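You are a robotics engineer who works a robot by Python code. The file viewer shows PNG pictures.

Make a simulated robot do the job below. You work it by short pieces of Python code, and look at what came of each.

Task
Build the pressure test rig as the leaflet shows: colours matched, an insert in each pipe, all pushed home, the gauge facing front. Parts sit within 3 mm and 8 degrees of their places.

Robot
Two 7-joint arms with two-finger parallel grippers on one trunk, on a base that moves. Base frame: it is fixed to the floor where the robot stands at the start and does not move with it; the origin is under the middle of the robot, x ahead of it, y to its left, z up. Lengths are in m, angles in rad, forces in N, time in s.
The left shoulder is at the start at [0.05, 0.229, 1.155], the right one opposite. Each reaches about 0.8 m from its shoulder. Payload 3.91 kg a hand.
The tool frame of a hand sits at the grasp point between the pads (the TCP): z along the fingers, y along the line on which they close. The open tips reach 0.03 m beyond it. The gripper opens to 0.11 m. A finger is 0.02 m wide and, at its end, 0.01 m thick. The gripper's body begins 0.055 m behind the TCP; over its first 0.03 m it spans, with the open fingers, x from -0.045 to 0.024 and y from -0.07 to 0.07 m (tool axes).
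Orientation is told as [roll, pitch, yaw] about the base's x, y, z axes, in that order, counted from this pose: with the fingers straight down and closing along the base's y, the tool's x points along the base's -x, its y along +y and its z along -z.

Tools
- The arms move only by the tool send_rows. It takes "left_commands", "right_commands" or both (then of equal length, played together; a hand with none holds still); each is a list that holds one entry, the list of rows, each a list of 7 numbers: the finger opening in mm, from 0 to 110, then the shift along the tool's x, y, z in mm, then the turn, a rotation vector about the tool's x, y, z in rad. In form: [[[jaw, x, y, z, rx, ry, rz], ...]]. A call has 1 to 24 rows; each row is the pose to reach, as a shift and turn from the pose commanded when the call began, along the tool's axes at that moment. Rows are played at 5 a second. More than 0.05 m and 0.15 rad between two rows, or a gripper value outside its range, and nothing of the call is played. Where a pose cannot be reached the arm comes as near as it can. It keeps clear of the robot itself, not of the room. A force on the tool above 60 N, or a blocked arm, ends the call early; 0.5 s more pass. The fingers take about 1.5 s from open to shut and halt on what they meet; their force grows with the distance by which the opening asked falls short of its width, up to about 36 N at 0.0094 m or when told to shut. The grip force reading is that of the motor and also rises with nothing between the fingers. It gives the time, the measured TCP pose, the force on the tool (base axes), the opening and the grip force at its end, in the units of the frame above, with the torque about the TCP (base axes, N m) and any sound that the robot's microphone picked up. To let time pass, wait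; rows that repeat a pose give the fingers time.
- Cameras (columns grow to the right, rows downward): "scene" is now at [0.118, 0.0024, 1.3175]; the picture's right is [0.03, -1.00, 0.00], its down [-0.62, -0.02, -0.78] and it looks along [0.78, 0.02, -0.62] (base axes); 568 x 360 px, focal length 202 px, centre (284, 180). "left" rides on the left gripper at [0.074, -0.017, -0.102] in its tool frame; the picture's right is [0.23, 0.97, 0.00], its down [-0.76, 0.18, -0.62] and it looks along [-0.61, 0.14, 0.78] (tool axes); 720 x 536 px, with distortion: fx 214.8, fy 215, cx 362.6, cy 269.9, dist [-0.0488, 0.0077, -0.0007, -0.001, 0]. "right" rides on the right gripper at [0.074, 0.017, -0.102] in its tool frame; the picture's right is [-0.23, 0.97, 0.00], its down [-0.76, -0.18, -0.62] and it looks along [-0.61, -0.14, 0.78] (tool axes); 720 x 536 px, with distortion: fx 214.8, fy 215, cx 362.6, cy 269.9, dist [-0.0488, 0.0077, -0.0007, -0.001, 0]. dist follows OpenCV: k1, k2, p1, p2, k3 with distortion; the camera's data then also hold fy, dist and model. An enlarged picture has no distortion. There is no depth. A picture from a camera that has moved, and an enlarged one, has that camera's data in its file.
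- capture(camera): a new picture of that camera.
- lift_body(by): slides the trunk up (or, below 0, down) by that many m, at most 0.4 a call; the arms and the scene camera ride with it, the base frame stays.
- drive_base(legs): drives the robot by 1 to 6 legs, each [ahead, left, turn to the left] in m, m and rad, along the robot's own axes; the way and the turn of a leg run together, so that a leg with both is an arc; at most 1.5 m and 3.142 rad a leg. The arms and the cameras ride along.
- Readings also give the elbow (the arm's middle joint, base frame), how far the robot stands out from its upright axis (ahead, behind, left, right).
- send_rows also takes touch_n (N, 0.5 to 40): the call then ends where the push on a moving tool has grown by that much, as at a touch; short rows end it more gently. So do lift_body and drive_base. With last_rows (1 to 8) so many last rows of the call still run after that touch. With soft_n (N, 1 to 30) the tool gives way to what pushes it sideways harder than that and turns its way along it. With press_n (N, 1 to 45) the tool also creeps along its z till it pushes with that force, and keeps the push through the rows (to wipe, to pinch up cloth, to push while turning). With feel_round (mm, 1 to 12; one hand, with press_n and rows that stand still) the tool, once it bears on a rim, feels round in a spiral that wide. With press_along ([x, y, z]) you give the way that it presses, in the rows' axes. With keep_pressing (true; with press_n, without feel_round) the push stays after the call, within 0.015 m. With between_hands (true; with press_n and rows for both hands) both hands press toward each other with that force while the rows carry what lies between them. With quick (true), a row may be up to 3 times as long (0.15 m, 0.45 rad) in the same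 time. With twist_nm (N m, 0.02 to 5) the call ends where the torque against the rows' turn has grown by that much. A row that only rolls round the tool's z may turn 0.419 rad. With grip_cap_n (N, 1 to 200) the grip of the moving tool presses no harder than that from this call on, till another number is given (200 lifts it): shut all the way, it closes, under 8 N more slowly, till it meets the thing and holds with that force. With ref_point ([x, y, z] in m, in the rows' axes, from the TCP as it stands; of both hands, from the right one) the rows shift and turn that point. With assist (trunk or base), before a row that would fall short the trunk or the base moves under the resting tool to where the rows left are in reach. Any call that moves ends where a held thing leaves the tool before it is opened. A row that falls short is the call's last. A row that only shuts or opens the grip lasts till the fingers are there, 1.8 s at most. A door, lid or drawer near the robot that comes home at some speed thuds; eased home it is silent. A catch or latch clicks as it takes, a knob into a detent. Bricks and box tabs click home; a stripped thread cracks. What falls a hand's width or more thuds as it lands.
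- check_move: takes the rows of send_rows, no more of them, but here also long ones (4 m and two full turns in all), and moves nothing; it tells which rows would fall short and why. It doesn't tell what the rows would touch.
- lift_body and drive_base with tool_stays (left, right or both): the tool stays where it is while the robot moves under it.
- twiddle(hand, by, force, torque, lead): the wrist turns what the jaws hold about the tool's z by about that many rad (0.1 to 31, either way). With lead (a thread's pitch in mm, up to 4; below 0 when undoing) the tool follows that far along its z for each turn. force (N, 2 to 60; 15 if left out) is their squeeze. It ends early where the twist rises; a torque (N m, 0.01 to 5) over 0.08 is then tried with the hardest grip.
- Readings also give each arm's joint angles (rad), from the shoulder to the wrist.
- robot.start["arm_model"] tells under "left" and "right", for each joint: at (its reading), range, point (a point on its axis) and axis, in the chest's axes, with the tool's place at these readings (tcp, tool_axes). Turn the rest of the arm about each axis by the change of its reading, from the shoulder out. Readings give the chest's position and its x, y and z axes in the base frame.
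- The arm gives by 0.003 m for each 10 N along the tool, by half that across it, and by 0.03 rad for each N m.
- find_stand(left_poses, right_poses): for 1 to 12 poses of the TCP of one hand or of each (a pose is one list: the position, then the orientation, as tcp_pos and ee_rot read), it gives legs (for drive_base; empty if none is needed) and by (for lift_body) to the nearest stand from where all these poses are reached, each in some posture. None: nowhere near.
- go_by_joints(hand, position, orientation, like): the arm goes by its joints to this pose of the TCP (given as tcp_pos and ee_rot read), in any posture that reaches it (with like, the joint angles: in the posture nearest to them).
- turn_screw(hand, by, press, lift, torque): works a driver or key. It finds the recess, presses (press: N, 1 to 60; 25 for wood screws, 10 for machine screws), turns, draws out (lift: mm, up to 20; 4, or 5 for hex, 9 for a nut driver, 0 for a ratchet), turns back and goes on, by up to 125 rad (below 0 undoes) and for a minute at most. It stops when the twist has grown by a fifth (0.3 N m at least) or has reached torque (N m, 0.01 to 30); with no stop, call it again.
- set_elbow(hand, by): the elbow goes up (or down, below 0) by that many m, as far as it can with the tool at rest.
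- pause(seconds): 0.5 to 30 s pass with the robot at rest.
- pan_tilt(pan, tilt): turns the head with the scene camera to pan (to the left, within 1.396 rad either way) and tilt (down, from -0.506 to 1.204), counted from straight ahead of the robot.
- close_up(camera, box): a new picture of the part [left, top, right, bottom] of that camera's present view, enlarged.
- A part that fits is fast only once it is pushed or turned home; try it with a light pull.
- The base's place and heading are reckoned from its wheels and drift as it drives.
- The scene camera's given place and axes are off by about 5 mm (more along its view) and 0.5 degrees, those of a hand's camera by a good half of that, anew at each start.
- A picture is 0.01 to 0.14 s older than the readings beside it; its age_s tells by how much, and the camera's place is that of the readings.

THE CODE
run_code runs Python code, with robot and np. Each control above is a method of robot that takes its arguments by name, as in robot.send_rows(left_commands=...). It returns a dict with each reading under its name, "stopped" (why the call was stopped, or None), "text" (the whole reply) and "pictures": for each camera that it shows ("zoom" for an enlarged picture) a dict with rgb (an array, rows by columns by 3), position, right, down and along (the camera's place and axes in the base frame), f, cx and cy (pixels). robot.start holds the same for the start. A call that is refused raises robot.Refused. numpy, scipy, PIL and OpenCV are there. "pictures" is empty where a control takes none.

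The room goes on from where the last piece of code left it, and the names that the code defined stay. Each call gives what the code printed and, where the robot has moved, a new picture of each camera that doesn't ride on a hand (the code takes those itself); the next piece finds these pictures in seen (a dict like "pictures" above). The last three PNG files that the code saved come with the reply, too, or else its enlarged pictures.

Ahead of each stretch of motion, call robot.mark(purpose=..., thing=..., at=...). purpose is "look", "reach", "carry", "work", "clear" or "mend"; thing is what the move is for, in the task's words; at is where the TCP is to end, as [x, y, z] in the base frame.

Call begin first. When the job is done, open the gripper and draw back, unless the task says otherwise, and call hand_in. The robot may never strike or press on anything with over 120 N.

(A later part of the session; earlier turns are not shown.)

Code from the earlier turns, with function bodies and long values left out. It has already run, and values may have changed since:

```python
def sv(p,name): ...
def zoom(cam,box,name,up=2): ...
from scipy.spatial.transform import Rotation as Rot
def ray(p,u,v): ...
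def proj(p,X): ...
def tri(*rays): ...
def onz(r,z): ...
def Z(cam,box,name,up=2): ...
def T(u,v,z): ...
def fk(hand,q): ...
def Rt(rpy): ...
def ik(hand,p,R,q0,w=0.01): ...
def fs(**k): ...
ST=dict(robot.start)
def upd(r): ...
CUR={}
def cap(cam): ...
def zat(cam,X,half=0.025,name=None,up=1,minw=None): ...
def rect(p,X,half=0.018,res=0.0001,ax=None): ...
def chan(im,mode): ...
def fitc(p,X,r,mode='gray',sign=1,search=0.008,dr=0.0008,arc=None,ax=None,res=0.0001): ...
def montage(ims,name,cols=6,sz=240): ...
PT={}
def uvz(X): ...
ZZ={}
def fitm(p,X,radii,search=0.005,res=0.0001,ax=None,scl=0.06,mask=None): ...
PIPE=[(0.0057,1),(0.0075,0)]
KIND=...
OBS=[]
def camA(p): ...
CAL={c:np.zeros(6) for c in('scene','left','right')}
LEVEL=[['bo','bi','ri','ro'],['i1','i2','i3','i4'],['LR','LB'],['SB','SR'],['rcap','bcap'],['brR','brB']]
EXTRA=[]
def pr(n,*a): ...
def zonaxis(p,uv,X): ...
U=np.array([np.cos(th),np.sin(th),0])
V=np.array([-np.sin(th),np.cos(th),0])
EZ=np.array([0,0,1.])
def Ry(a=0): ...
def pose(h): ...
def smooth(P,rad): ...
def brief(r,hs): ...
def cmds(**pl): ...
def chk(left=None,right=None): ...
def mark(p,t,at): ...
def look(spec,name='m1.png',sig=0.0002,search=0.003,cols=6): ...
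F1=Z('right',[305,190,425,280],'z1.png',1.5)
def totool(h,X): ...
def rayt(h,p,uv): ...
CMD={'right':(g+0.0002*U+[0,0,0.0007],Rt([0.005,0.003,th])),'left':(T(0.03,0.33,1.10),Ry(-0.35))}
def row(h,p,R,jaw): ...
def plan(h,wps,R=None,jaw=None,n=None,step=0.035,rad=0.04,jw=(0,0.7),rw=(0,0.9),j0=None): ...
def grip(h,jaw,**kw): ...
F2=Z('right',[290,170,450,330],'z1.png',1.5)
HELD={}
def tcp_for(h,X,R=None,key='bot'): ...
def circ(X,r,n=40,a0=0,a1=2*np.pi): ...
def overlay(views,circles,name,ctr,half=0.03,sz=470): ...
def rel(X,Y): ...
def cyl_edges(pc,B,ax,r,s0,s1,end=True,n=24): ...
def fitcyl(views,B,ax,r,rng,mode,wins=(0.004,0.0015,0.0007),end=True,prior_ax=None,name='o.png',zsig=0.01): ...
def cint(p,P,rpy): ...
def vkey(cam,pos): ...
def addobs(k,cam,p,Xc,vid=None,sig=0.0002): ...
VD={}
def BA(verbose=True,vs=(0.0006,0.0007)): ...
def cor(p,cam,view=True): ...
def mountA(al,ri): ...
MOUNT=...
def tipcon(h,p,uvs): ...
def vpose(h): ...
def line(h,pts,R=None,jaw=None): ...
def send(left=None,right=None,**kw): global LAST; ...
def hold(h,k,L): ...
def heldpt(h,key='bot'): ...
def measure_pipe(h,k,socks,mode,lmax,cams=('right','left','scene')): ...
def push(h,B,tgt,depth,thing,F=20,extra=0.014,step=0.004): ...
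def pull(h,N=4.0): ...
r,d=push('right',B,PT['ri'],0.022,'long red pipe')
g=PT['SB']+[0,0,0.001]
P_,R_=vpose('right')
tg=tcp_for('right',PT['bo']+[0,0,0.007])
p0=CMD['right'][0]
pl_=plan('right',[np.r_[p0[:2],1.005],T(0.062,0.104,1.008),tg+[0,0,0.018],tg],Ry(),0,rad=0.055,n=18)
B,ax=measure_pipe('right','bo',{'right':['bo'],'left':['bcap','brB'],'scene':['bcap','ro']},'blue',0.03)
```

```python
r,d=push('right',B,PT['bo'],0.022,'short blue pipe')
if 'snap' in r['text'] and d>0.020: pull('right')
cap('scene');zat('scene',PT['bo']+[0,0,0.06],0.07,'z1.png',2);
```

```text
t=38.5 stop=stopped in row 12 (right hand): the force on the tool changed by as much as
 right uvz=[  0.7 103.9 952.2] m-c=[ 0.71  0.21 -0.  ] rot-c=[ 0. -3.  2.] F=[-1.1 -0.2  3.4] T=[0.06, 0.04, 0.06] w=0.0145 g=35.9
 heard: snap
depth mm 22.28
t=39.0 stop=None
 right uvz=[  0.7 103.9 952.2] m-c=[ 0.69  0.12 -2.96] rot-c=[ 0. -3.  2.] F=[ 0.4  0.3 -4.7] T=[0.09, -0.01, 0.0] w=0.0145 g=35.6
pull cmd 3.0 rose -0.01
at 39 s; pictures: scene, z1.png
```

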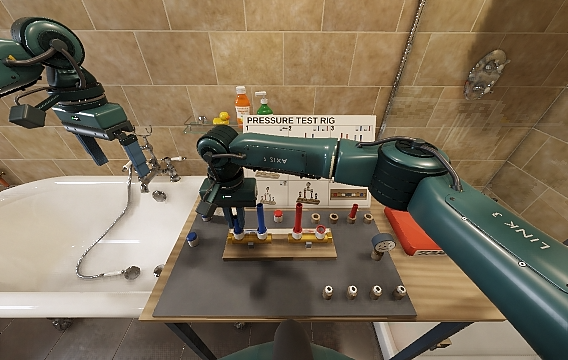

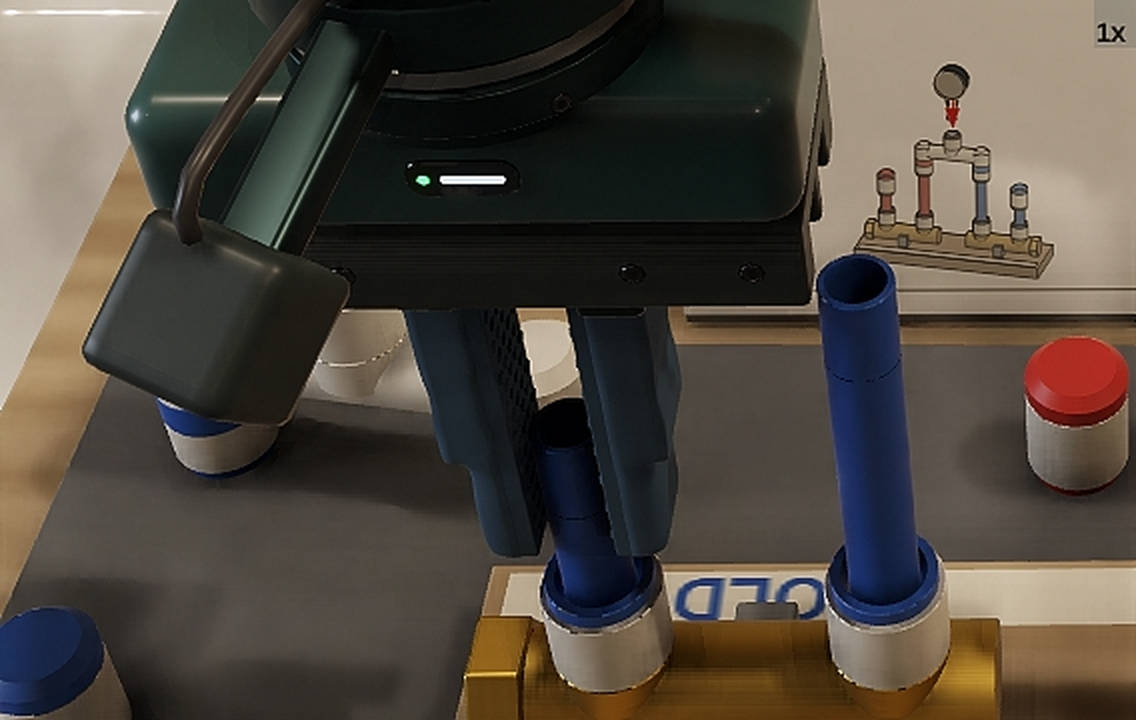

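```python
mark('clear','short blue pipe',CMD['right'][0])
grip('right',30)
p0=CMD['right'][0];g=PT['SR']+[0,0,0.001]
pl_=plan('right',[T(0.065,0.104,1.005),g+0.095*EZ,g],Ry(),32,rad=0.05,n=18)
print(np.round([uvz(x[0])*1000 for x in pl_])[:7])
mark('reach','short red pipe',g)
send(right=pl_)
look({'right':['SR']});BA(['SR']);P_,R_=vpose('right');print('true-cmd',rel(P_,g))
hold('right','SR',0.069)
```

```text
t=40.0 stop=None
 right uvz=[  0.8 103.9 952.3] m-c=[ 0.81  0.19 -2.86] rot-c=[ 0. -3.  2.] F=[0.6 0.4 0.1] T=[-0.01, -0.02, 0.0] w=0.0304 g=0.1
 right_mean force: [-0.13, -0.4, 0.05]
[[   7.  104.  960.]
 [  20.  104.  970.]
 [  40.  102.  986.]
 [  61.   84. 1001.]
 [  68.   51. 1004.]
 [  70.   18. 1003.]
 [  73.  -16. 1003.]]
t=44.0 stop=None
 right uvz=[  86.4 -219.7  903.2] m-c=[ 1.11 -0.78 -0.79] rot-c=[5. 2. 4.] F=[-0.8 -0.3 -0.7] T=[0.02, 0.03, -0.01] w=0.0311 g=0.0
SR right off [0.33 0.77] r [6.03 7.24] 0.028
SR [  85.3 -218.8  903. ] [0.1 0.  0.  0.1 0.1 0.  0.1]
rms 0.045
true-cmd [ 0.58  0.21 -0.56]
held [0.5 0.2 0.4] [ 0.4  0.2 69.4]
at 44 s; pictures: scene, m1.png
```

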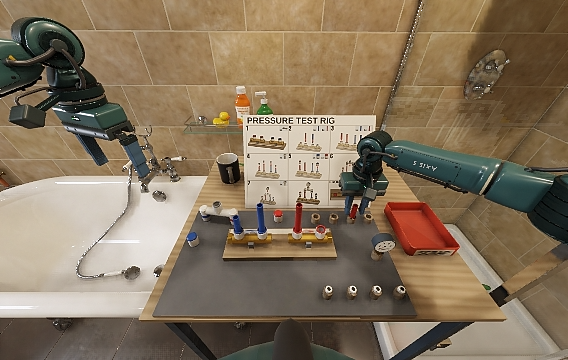

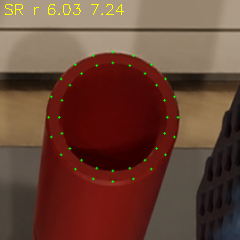

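```python
grip('right',0)
tg=tcp_for('right',PT['ro']+[0,0,0.007])-0.0005*U-0.0005*V
p0=CMD['right'][0]
pl_=plan('right',[np.r_[p0[:2],0.995],tg+[0,0,0.02],tg],Ry(),0,rad=0.05,n=12)
mark('carry','short red pipe',tg)
send(right=pl_)
B,ax=measure_pipe('right','ro',{'right':['ro','rcap'],'left':['bcap','brB'],'scene':['bcap','i1','i4']},'red',0.03)
```

```text
t=44.8 stop=None
 right uvz=[  86.3 -219.5  903. ] m-c=[ 1.06 -0.56 -0.99] rot-c=[ 4.  2. -7.] F=[-0.3 -0.2 -0.7] T=[-0.01, -0.01, 0.01] w=0.0141 g=36.6
 right_mean force: [-0.07, -0.04, 0.36]
t=47.5 stop=None
 right uvz=[   0.7 -105.5  980.5] m-c=[ 0.02  0.39 -1.01] rot-c=[ 3.  2. -6.] F=[ 0.  -0.3 -0.6] T=[0.01, -0.01, -0.01] w=0.014 g=35.8
ro right off [ 0.89 -0.79] r [ 9.2  11.49] 0.0208
rcap right off [1.51 2.92] r [9.84] 0.0114
bcap left off [0.11 0.04] r [9.99] 0.0288
brB left off [ 0.07 -0.03] r [8.99] 0.0202
bcap scene off [0.1  0.06] r [9.96] 0.0238
i1 scene off [ 0.01 -0.05] r [4.04] 0.03
i4 scene off [ 0.12 -0.07] r [4.05] 0.03
cyl tilt(u,v) [-2.8 -0.6] medres mm 0.14
pred [ 0.64 -0.14  4.47] meas [-0.69  0.08  6.89]
at 48 s; pictures: scene, m1.png, o.png
```

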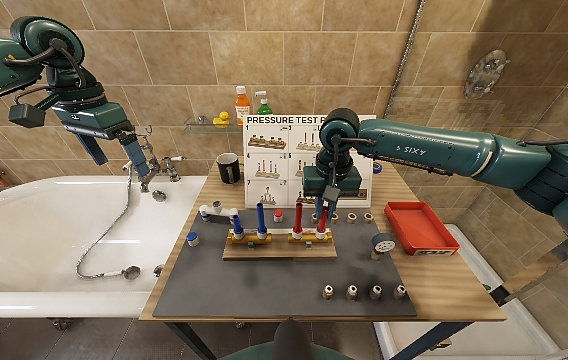

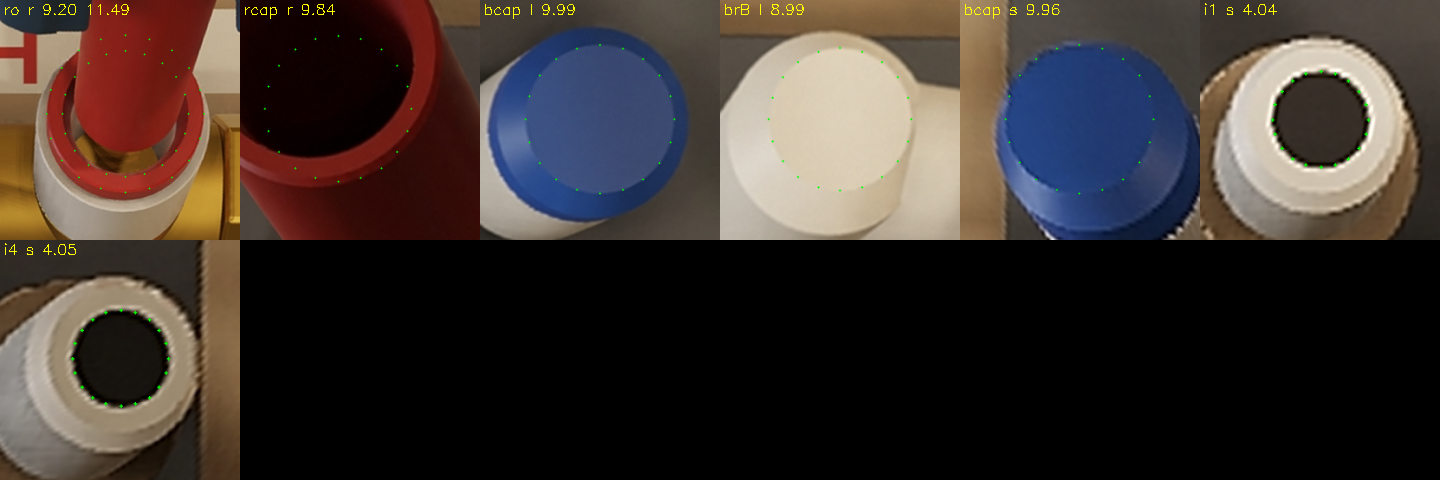

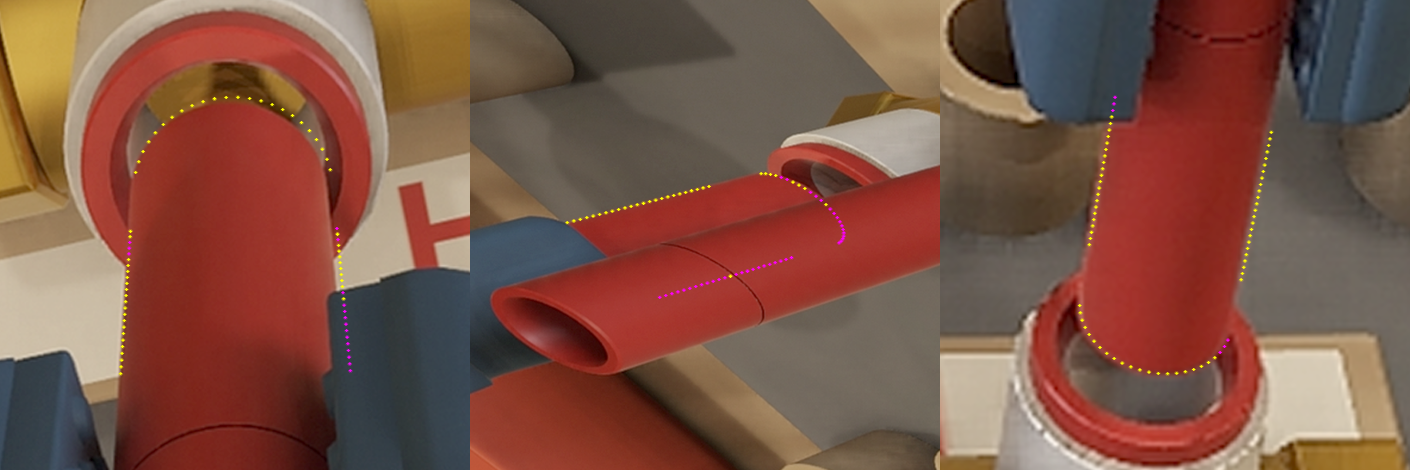

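```python
vk=vkey('right',CUR['right']['position'])
OBS[:]=[o for o in OBS if not(o['vid']==vk and o['k']=='rcap')];VD.pop(vk)
def look(spec,name='m1.png',sig=0.0002,search=0.003,cols=6,minsc=0.017):
    ims=[]
    for cam,ks in spec.items():
        cap(cam)
        for k in ks:
            uv=proj(CUR[cam],PT[k])[0];H,W=CUR[cam]['rgb'].shape[:2]
            if not(8<uv[0]<W-8 and 8<uv[1]<H-8): print(k,cam,'out of view');continue
            p=zat(cam,PT[k]);pc=cor(p,cam)
            Xc,rr,sc_,vis=fitm(pc,PT[k],KIND[k],search=search,scl=0.03)
            uv=proj(pc,Xc)[0];o,d=ray(p,*uv);Xr=o+d*np.linalg.norm(Xc-pc['position'])
            vk=vkey(cam,p['position']);OBS[:]=[o for o in OBS if not(o['vid']==vk and o['k']==k)]
            if sc_>minsc: addobs(k,cam,p,Xr,None,sig)
            ims.append((f'{k} {cam[0]} '+' '.join(f'{x*1000:.2f}' for x in rr),vis))
            print(k,cam,'off',rel(Xc,PT[k])[:2],'r',np.round(rr*1000,2),round(sc_,4),'' if sc_>minsc else 'DROPPED')
    if ims and name: montage(ims,name,cols=min(cols,len(ims)))
BA(False)
B,ax=measure_pipe('right','ro',{'right':['ro'],'left':[],'scene':[]},'red',0.03)
```

```text
ro right off [ 0.04 -0.05] r [ 9.17 11.46] 0.0207 
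cyl tilt(u,v) [-3.3  6.7] medres mm 0.097
pred [-0.4   0.62  6.67] meas [-0.69  0.24  6.93]
at 48 s; pictures: m1.png, o.png
```

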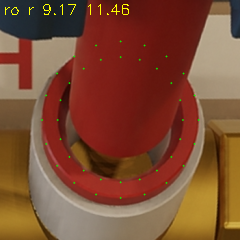

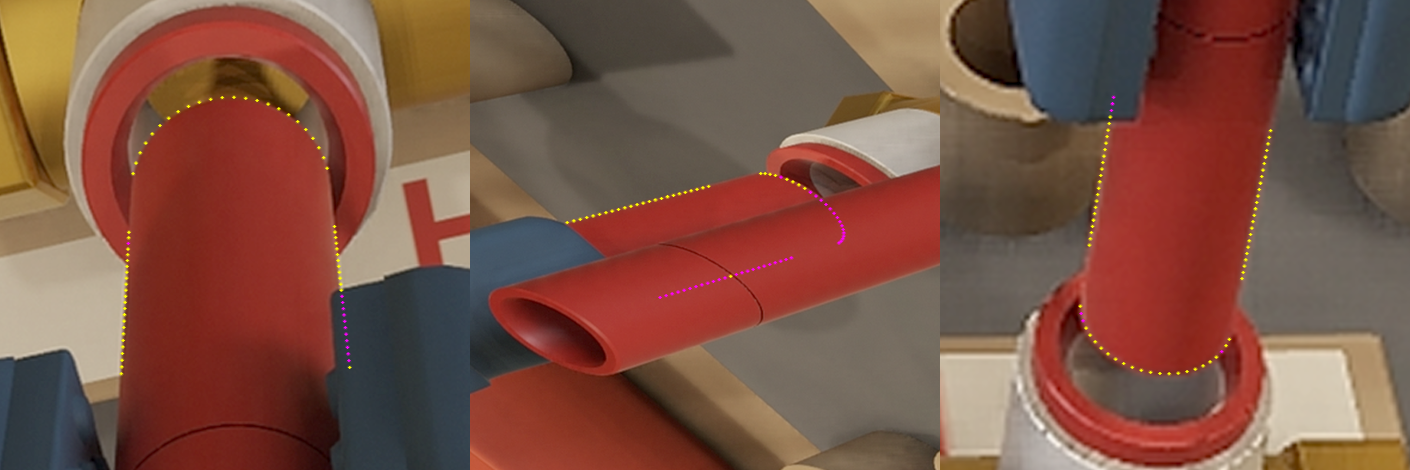

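```python
r,d=push('right',B,PT['ro'],0.022,'short red pipe')
if 'snap' in r['text'] and d>0.020: pull('right')
cap('scene');pz=zat('scene',PT['i2'],0.02,'z1.png',2)
for k in('i1','i2','i3','i4'):
    KIND['h'+k]=[(0.0102,0)];PT['h'+k]=PT[k]-[0,0,0.008]
    rs=[]
    for cam in('scene','right'):
        pc=cor(ZZ[k,cam],cam);Xc,rr,sc_,vis=fitm(pc,PT['h'+k],[(0.0102,0)],search=0.003);rs.append((np.array(pc['position']),(Xc-pc['position'])/np.linalg.norm(Xc-pc['position'])));print(k,cam,rel(Xc,PT[k]),rr,sc_)
    o,dd=rs[0];t=((PT[k][:2]-o[:2])@dd[:2])/(dd[:2]@dd[:2]);print('holder top rel',rel(o+t*dd,PT[k]))
print(uvz(PT['i1']))
```

```text
t=50.3 stop=stopped in row 11 (right hand): the force on the tool changed by as much as
 right uvz=[   1.8 -106.   951.1] m-c=[ 0.44  0.15 -0.  ] rot-c=[ 3. -0. -7.] F=[-2.1 -1.2  2.5] T=[-0.03, -0.02, -0.02] w=0.014 g=36.0
 heard: snap
depth mm 22.79
t=51.0 stop=None
 right uvz=[   1.7 -106.1  951.2] m-c=[ 0.32  0.08 -2.5 ] rot-c=[ 2. -2. -4.] F=[-0.   0.2 -4.7] T=[0.05, -0.1, -0.01] w=0.014 g=36.0
pull cmd 2.6 rose 0.53
i1 scene [-0.1   0.07 -8.  ] [0.0103] 0.029137504616781194
i1 right [-0.03 -0.   -8.  ] [0.0102] 0.02970602762005523
holder top rel [ 0.01  0.01 -8.24]
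i2 scene [-0.1   0.05 -8.  ] [0.0102] 0.0264862967948277
i2 right [-0.07  0.02 -8.  ] [0.0102] 0.030000000000000002
holder top rel [-0.01 -0.02 -8.19]
i3 scene [ 0.21 -0.39 -8.  ] [0.0102] 0.024424837439965603
i3 right [-0.08  0.13 -8.  ] [0.0102] 0.029496984044070973
holder top rel [-0.08 -0.07 -7.31]
i4 scene [-0.17  0.27 -8.  ] [0.0102] 0.026539031141557215
i4 right [-0.15  0.15 -8.  ] [0.0102] 0.029973016256967258
holder top rel [ 0.02  0.02 -8.45]
[-0.1286 -0.1068  0.8655]
at 51 s; pictures: scene, z1.png
```

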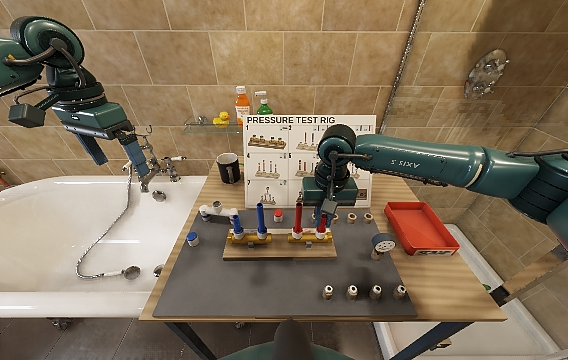

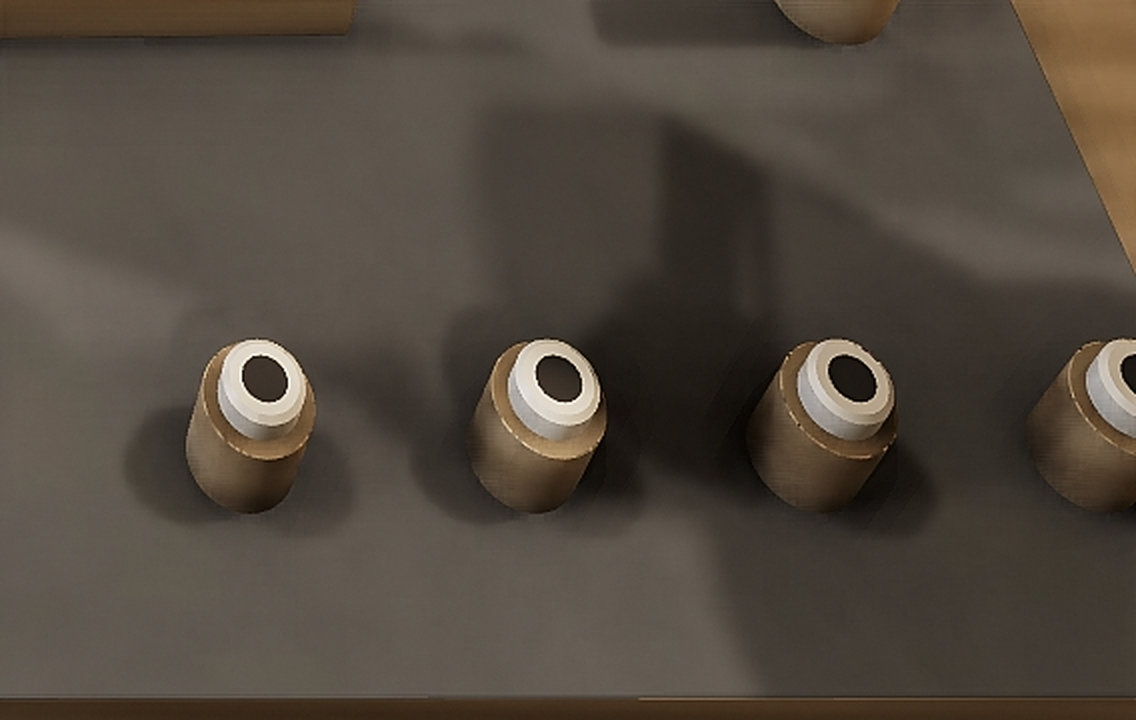

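```python
for uv in [(428,289),(545,261)]:
    o,A=MOUNT['right'];c=CAL['right'];d=camA(F2).T@ray(F2,*uv)[1];print(np.round(onz((o+A@c[:3],A@Rot.from_rotvec(c[3:]).apply(d)),0.03)*1000,2))
for uv in [(246,358),(741,252),(320,565)]:
    o,A=MOUNT['right'];c=CAL['right'];d=camA(F1).T@ray(F1,*uv)[1];print(np.round(onz((o+A@c[:3],A@Rot.from_rotvec(c[3:]).apply(d)),0.03)*1000,2))
mark('clear','short red pipe',CMD['right'][0])
grip('right',28)
p0=CMD['right'][0];hov=PT['i1']+[0,0,0.036]
pl_=plan('right',[p0-0.045*U+0.02*EZ,hov+0.05*EZ,hov],Ry(),26,rad=0.04,n=10)
mark('reach','insert',hov-0.0135*EZ)
send(right=pl_)
look({'right':['i1','i2','i3','ro'][:3],'scene':['i3','i4','bcap']});BA(['i1','i2','i3','i4']);P_,R_=vpose('right');print('true-cmd',rel(P_,hov))
F3=zat('right',PT['i1'],0.02,'z1.png',1.5)
```

```text
[ 9.61 -8.02 30.  ]
[10.   8.2 30. ]
[  9.82 -19.08  30.  ]
[ 9.76 19.05 30.  ]
[ -9.69 -19.08  30.  ]
t=52.0 stop=None
 right uvz=[   1.8 -106.1  951.4] m-c=[ 0.51  0.03 -2.3 ] rot-c=[ 2. -3. -4.] F=[-0.1 -0.1  1. ] T=[0.02, -0.01, 0.02] w=0.0284 g=0.1
 right_mean force: [-0.23, -0.29, -0.15]
t=54.3 stop=None
 right uvz=[-128.3 -106.7  901.2] m-c=[ 0.32  0.13 -0.33] rot-c=[-2.  0. -5.] F=[ 0.1 -0.3  0.6] T=[0.01, 0.01, -0.02] w=0.0261 g=0.0
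i1 right off [-0.18 -0.44] r [4.13] 0.03 
i2 right off [-0.2 -0.6] r [4.12] 0.03 
i3 right off [-0.11 -0.8 ] r [4.12] 0.03 
i3 scene off [ 0.04 -0.01] r [4.07] 0.03 
i4 scene off [0.03 0.02] r [4.06] 0.03 
bcap scene off [0.01 0.06] r [9.94] 0.0226 
i1 [-128.7 -106.9  865.7] [0.  0.1 0.  0.  0. ]
i2 [-129.2 -159.9  865.7] [0.  0.1 0. ]
i3 [-129.8 -212.8  865.7] [0.  0.1 0.  0. ]
i4 [-130.3 -265.8  865.7] [0.  0.1 0.  0. ]
rms 0.044
true-cmd [ 0.85  0.33 -0.45]
at 54 s; pictures: scene, m1.png, z1.png
```

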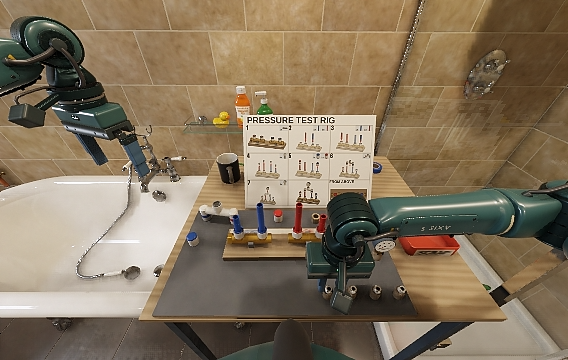

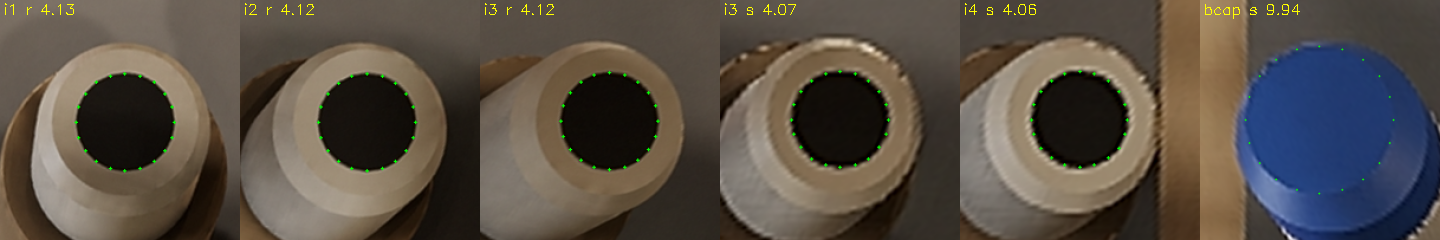

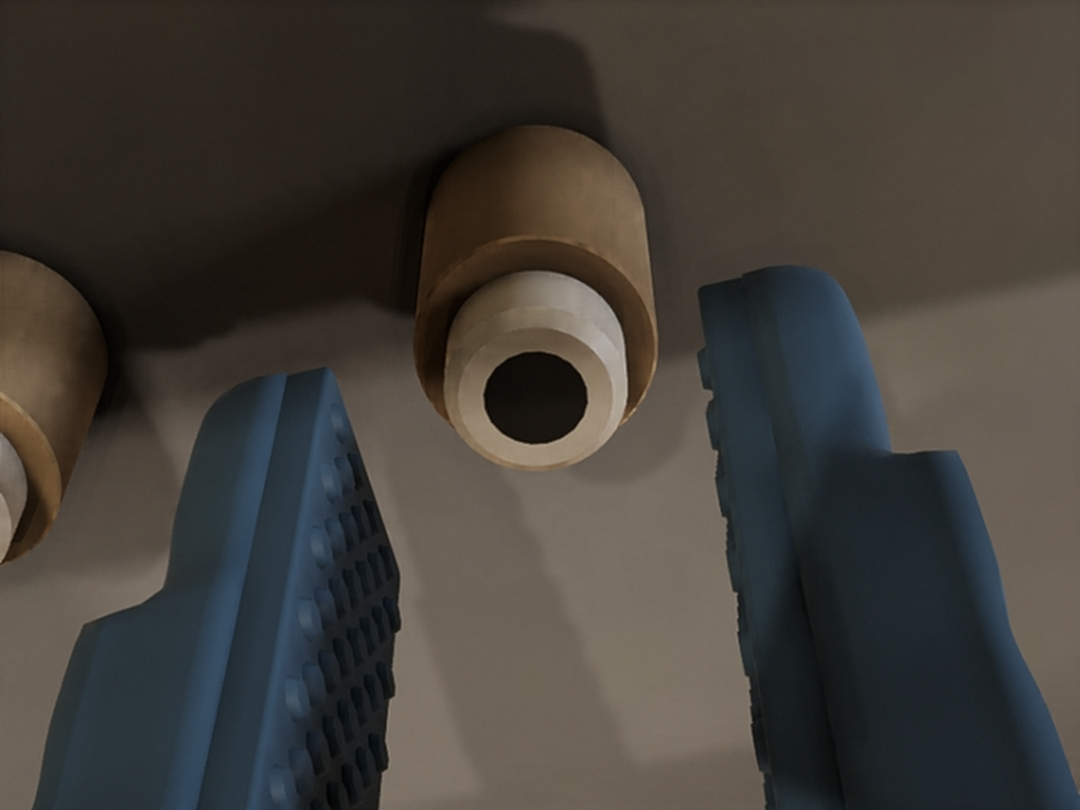

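```python
def goto_true(h,X):
    P,R=vpose(h);return CMD[h][0]+(np.array(X)-P)
g=goto_true('right',PT['i1']+[0,0,0.0229]);p0=CMD['right'][0]
send(right=line('right',[g+(p0[2]-g[2])*0.45*EZ,g+(p0[2]-g[2])*0.1*EZ,g],jaw=26))
look({'right':['i1','i2','i3']},None);BA(False);P_,R_=vpose('right');print('head in tool',R_.T@(PT['i1']-P_)*1000)
```

```text
t=55.2 stop=None
 right uvz=[-129.6 -108.   888.7] m-c=[-0.08 -0.78 -0.37] rot-c=[-2.  0. -5.] F=[-0.3  0.8  0.5] T=[-0.01, 0.02, -0.01] w=0.0261 g=0.1
i1 right off [-1.19 -0.65] r [4.1] 0.03 
i2 right off [-1.19 -0.45] r [4.09] 0.03 
i3 right off [-1.25 -0.24] r [4.09] 0.03 
head in tool [ 0.1072  0.2454 23.4141]
at 55 s; pictures: scene, 283_zoom.png, 284_zoom.png, 285_zoom.png
```

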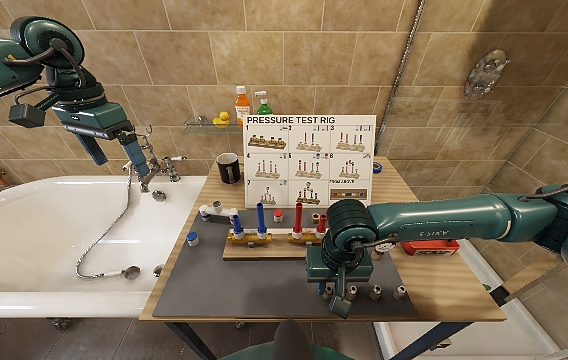

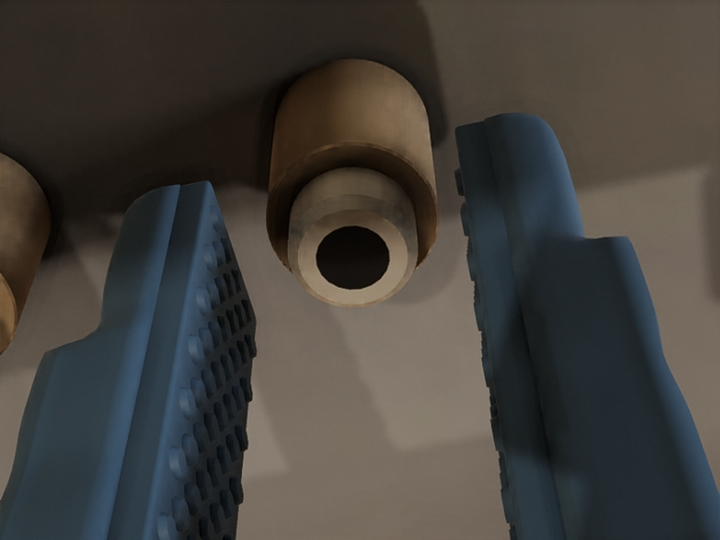

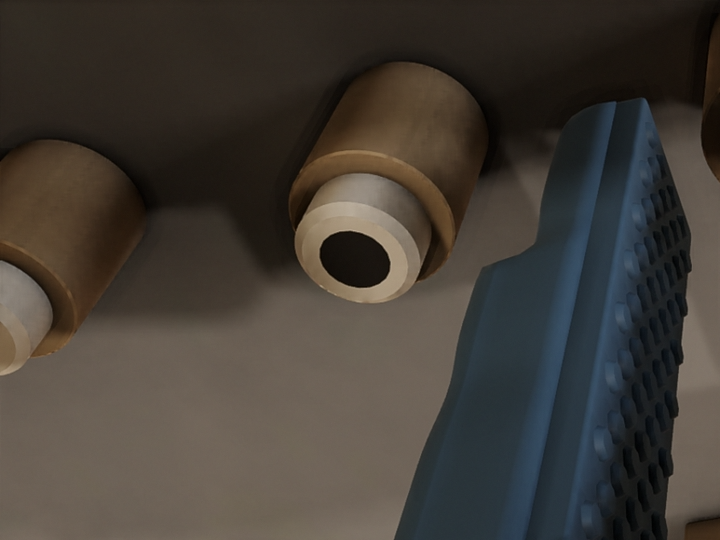

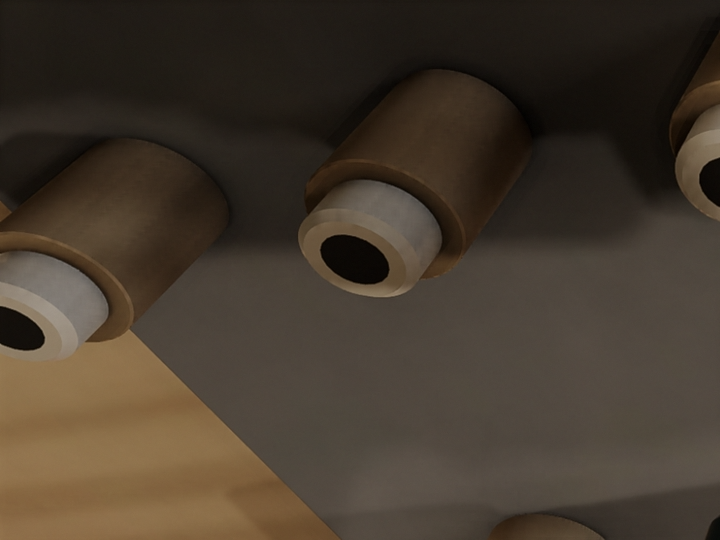

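```python
hold('right','i1',0.026)
grip('right',0)
for k,s_,L in(('pbo','bo',0.047),('pbi','bi',0.087),('pri','ri',0.087),('pro','ro',0.047)):
    PT[k]=PT[s_]+[0,0,L];KIND[k]=PIPE
LEVEL+= [['pbo','pro'],['pbi','pri']]
EXTRA.append(lambda D,CC:[(D['p'+k]-D[k])[i]/0.0005 for k in('bo','bi','ri','ro') if 'p'+k in D for i in(0,1)])
look({'scene':['pbo','pbi','pri','pro','bcap','rcap','i4'],'left':['pbo','pbi','pri','bcap','brB']});BA(['pbo','pbi','pri','pro','bo','bi','ri','ro'])
cap('right');F4=zat('right',PT['i1'],0.02,'z1.png',1.3)
```

```text
held [ 0.1  0.2 23.4] [ 0.2  0.2 49.4]
t=56.0 stop=None
 right uvz=[-129.6 -107.9  888.6] m-c=[-0.06 -0.68 -0.47] rot-c=[-2.  0. -5.] F=[-0.   0.7  0.2] T=[-0.02, 0.02, -0.05] w=0.0131 g=36.3
 right_mean force: [0.26, 0.14, 0.13]
pbo scene off [-0.62 -0.33] r [5.92 7.21] 0.0299 
pbi scene off [-0.63 -0.19] r [5.91 7.22] 0.0293 
pri scene off [-0.66 -0.  ] r [5.93 7.62] 0.0292 
pro scene off [-0.59  0.09] r [5.9  7.61] 0.0279 
bcap scene off [ 0.02 -0.04] r [9.94] 0.0232 
rcap scene off [ 0.1  -0.13] r [9.94] 0.0233 
i4 scene off [ 0.04 -0.07] r [4.05] 0.03 
pbo left off [-0.01  0.62] r [5.92 7.24] 0.0296 
pbi left off [0.04 0.94] r [5.93 7.22] 0.0293 
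pri left off [-0.03  1.38] r [5.93 7.21] 0.0286 
bcap left off [ 0.05 -0.03] r [10.] 0.0288 
brB left off [0.02 0.01] r [9.] 0.0205 
bi [  0.5  44.6 905.1] [0.1 0.  0.1 0.  0.1 0.1 0.1]
bo [  0.4 104.6 905.1] [0.  0.1 0.  0.1 0.  0.  0.  0. ]
pbi [  0.6  44.5 991.3] [0. 0.]
pbo [  0.5 104.5 951.3] [0. 0.]
pri [  0.7 -45.5 991.3] [0. 0.]
pro [   0.7 -105.5  951.3] [0.]
ri [  0.6 -45.4 905. ] [0.1 0.1 0.  0.  0.1 0. ]
ro [   0.7 -105.4  905. ] [0.1 0.1 0.1 0.  0.1 0.  0.1 0.1]
rms 0.042
at 56 s; pictures: scene, m1.png, z1.png
```

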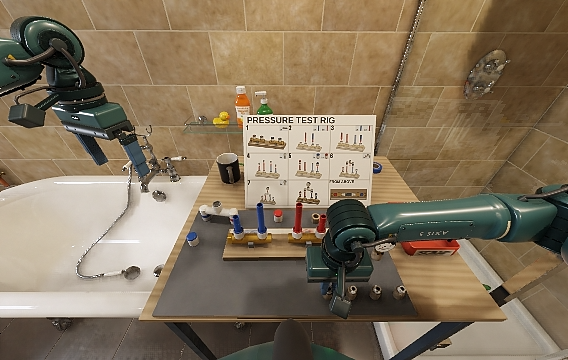

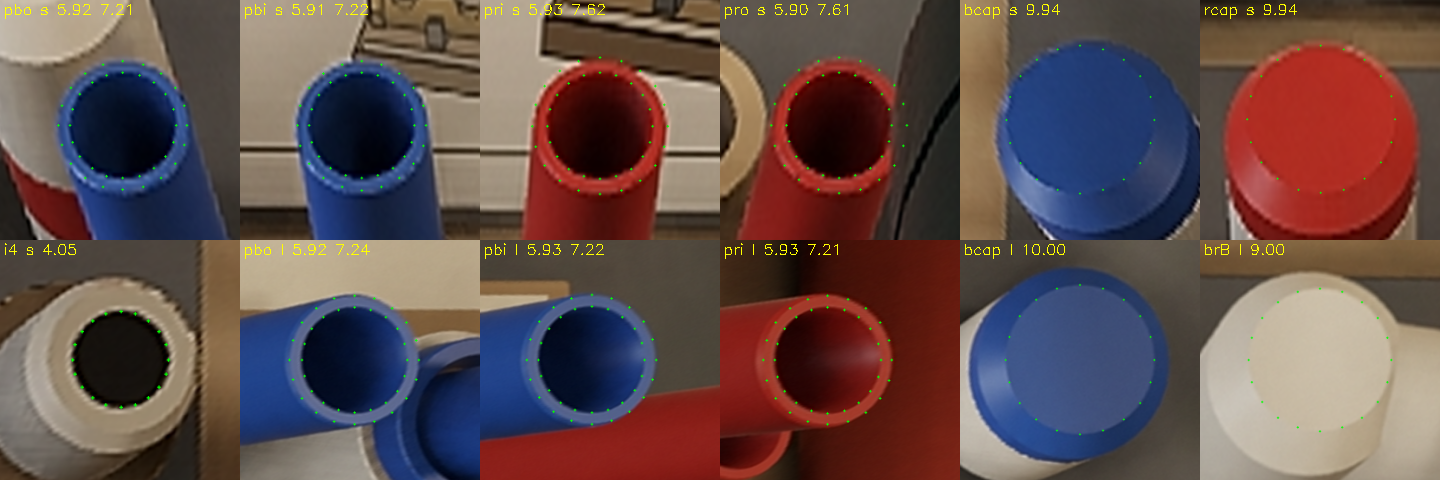

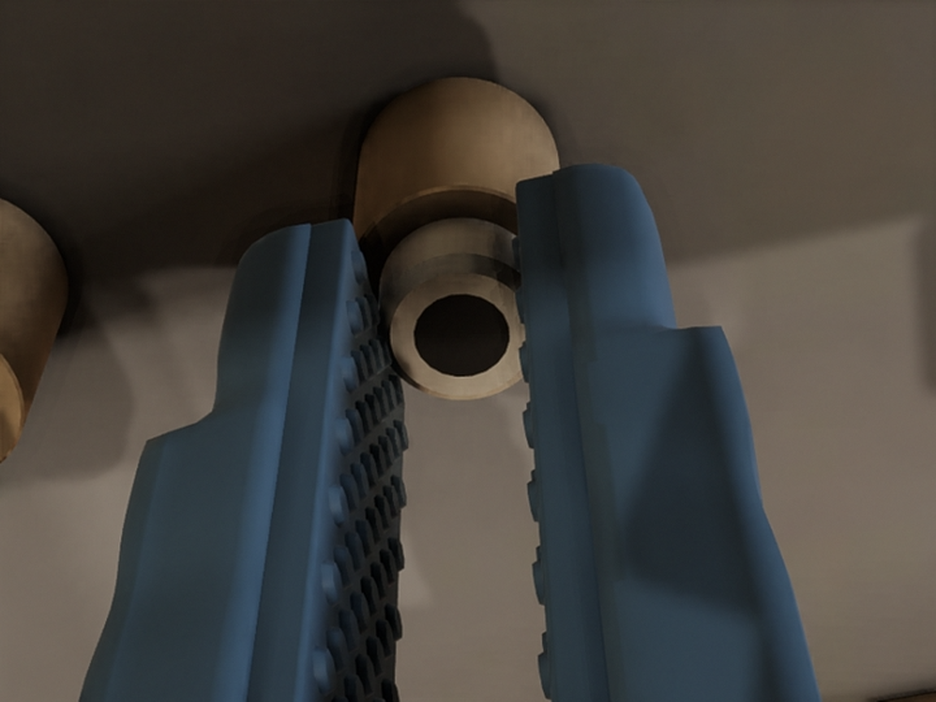

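```python
tg=tcp_for('right',PT['pbo']+[0,0,0.031],key='top')
p0=CMD['right'][0]
pl_=plan('right',[np.r_[p0[:2],0.975],T(-0.06,0.104,1.018),tg+[0,0,0.012],tg],Ry(),0,rad=0.05,n=16)
print(np.round([uvz(x[0])*1000 for x in pl_])[-8:])
mark('carry','insert',tg)
send(right=pl_)
look({'right':['pbo','pbi','pri'],'left':['pbo','bcap','brB'],'scene':['pro','pri','pbi','bcap']});BA(False)
vs=[(c,zat(c,PT['pbo']+[0,0,0.012],0.02,None,1.5)) for c in('right','left','scene')]
b=heldpt('right','top');print(rel(b,PT['pbo']))
overlay(vs,[(PT['pbo'],0.006,(0,255,0)),(b,0.0041,(255,255,0))],'o.png',PT['pbo']+[0,0,.014],0.024)
```

```text
[[ -83.   33. 1004.]
 [ -75.   60. 1009.]
 [ -62.   85. 1014.]
 [ -42.  102. 1017.]
 [ -22.  104. 1018.]
 [  -7.  104. 1015.]
 [   0.  104. 1010.]
 [   1.  104. 1006.]]
t=59.5 stop=None
 right uvz=[   1.7  104.9 1004.1] m-c=[ 1.13  0.6  -1.63] rot-c=[-2.  0. -5.] F=[ 0.3 -0.3  0. ] T=[0.01, 0.0, 0.0] w=0.0131 g=35.9
pbo right off [ 0.52 -0.08] r [5.79 7.3 ] 0.0197 
pbi right off [ 0.88 -0.26] r [6.02 7.24] 0.03 
pri right off [ 0.94 -0.78] r [6.03 7.21] 0.0281 
pbo left off [ 0.02 -0.01] r [6.01 7.22] 0.022 
bcap left off [-0.02  0.08] r [9.98] 0.0238 
brB left off [-0.01  0.02] r [9.] 0.0204 
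pro scene off [-0.06  0.05] r [5.95 7.62] 0.0295 
pri scene off [-0.01  0.04] r [5.91 7.74] 0.0294 
pbi scene off [-0.31  0.03] r [6.09 7.45] 0.0296 
bcap scene off [-0.11  0.03] r [9.96] 0.0278 
[ 1.11  1.17 30.01]
at 60 s; pictures: scene, m1.png, o.png
```

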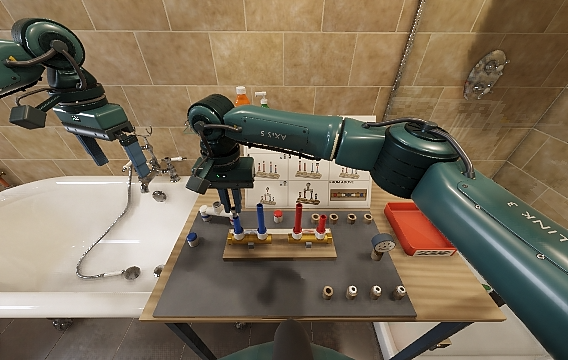

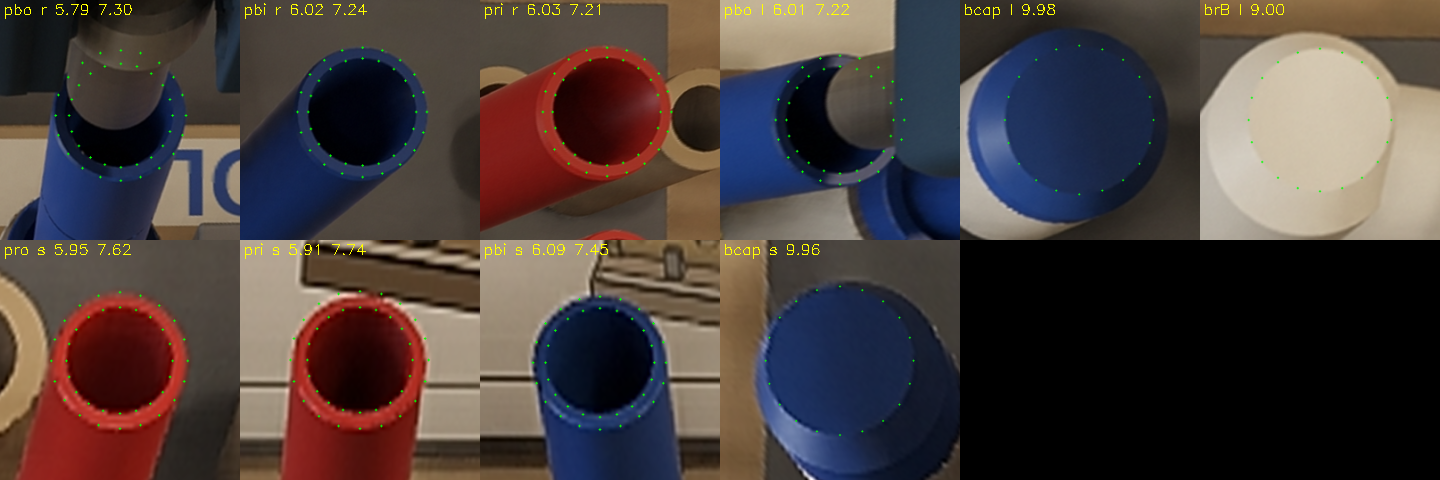

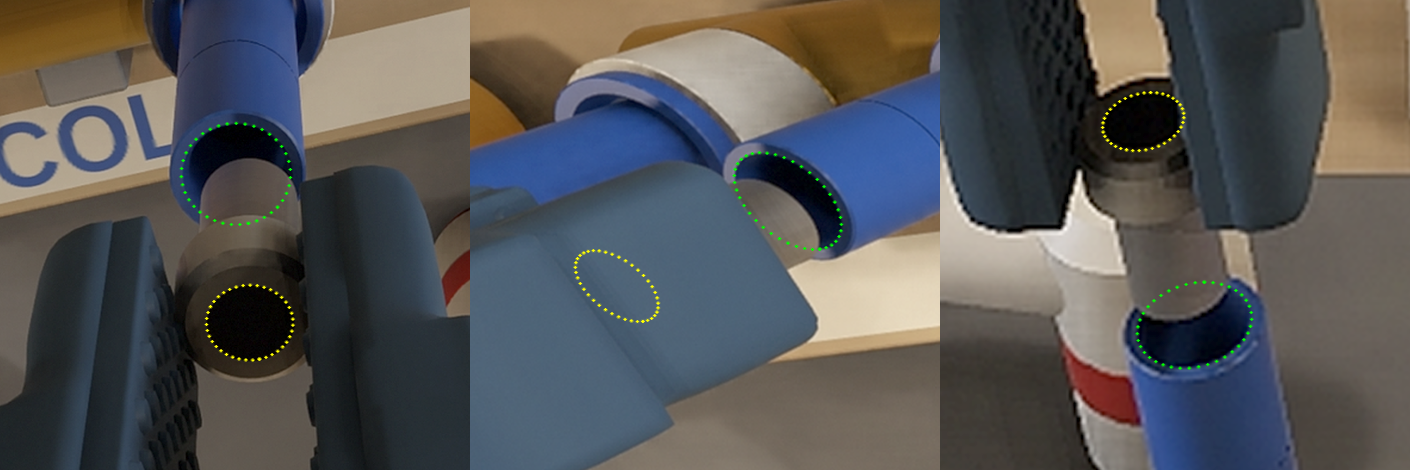

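```python
def drop(cam,k):
    vk=vkey(cam,CUR[cam]['position']);OBS[:]=[o for o in OBS if not(o['vid']==vk and o['k']==k)]
drop('right','pbo');drop('left','pbo');drop('scene','pbi');BA(['pbo'])
b=heldpt('right','top');print('top',rel(b,PT['pbo']))
for r_ in(0.0050,0.0052,0.0054):
    B,ax=fitcyl(vs,b-[0,0,0.0255],EZ,r_,[(0.0005,0.008),(0.0005,0.003),(0.0005,0.012)],'any',wins=(0.0012,0.0007,0.0005),prior_ax=0.01,zsig=0.003);print(r_,rel(B,PT['pbo']))
B,ax=fitcyl(vs,B,EZ,0.0052,[(0.0005,0.008),(0.0005,0.003),(0.0005,0.012)],'any',wins=(0.0007,0.0005),prior_ax=0.01,zsig=0.003);print(rel(B,PT['pbo']))
```

```text
pbo [  0.5 104.5 951.4] [0.]
rms 0.042
top [ 1.08  1.14 29.93]
cyl tilt(u,v) [63.9 46.6] medres mm 0.097
0.005 [0.99 0.86 4.87]
cyl tilt(u,v) [ 7.3 -6.7] medres mm 0.061
0.0052 [1.06 1.13 5.14]
cyl tilt(u,v) [ 60.1 -16.8] medres mm 0.117
0.0054 [0.78 1.31 5.57]
cyl tilt(u,v) [ 5.3 -3.6] medres mm 0.061
[1.06 1.12 5.14]
at 60 s; pictures: o.png
```

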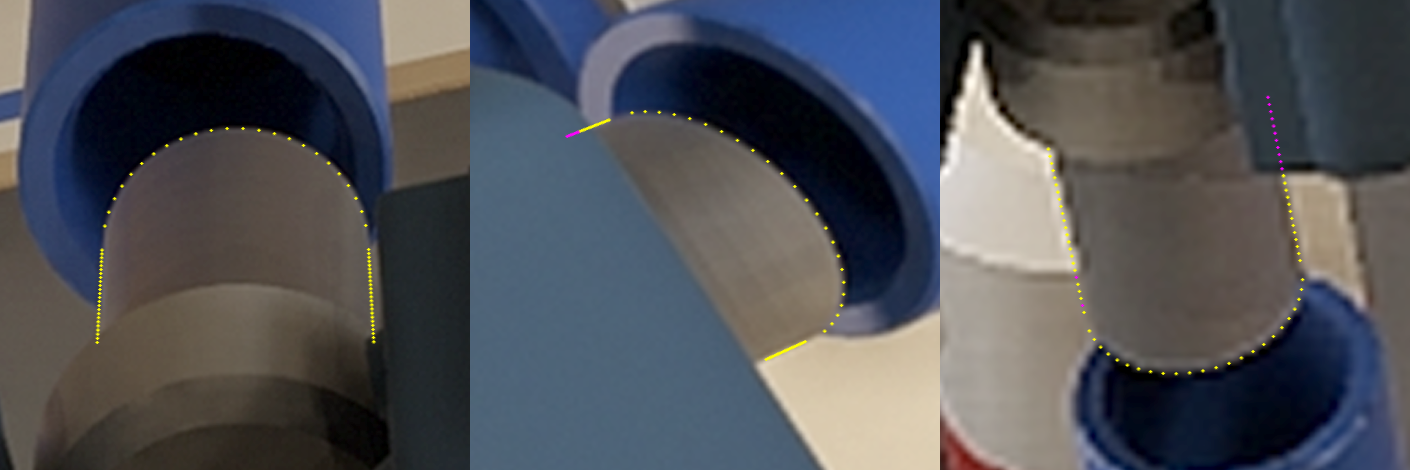

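```python
def meas_ins(k,spec,cams=('right','left','scene')):
    look(spec);BA(False)
    vs=[(c,zat(c,PT[k]+[0,0,0.012],0.02,None,1.5)) for c in cams]
    b=heldpt('right','bot')
    rg={'right':(0.0005,0.008),'left':(0.0005,0.003),'scene':(0.0005,0.010)}
    B,ax=fitcyl(vs,b,EZ,0.0052,[rg[c] for c in cams],'any',wins=(0.0008,0.0005),prior_ax=0.003,zsig=0.0005)
    print('pred',rel(b,PT[k]),'meas',rel(B,PT[k]));return B
HELD['right']['bot']=HELD['right']['top']+[0,0,0.0248]
p0=CMD['right'][0];dxy=(PT['pbo']-B)*[1,1,0]
mark('work','insert',p0+dxy-EZ*0.022)
send(right=line('right',[p0+dxy-EZ*0.002,p0+dxy-EZ*0.003]))
B=meas_ins('pbo',{'right':['pbi','pri'],'left':['bcap','brB'],'scene':['pro','pri','bcap']})
```

```text
t=60.1 stop=None
 right uvz=[  -0.5  102.6 1002.4] m-c=[-0.03 -0.62 -0.33] rot-c=[-0. -2. -7.] F=[-0.1  0.3  0.1] T=[0.01, 0.02, 0.02] w=0.0131 g=36.1
pbi right off [ 0.11 -0.46] r [6.04 7.26] 0.03 
pri right off [ 0.08 -1.2 ] r [6.04 7.23] 0.0279 
bcap left off [ 0.02 -0.02] r [9.98] 0.0231 
brB left off [-0.02  0.02] r [8.99] 0.0209 
pro scene off [-0.04  0.  ] r [5.94 7.65] 0.0298 
pri scene off [-0.04 -0.02] r [5.91 7.6 ] 0.0296 
bcap scene off [-0.05 -0.  ] r [9.96] 0.0281 
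cyl tilt(u,v) [ 0.4 -0.9] medres mm 0.147
pred [-0.57 -0.1   3.43] meas [-0.16 -0.43  2.8 ]
at 60 s; pictures: scene, m1.png, o.png
```

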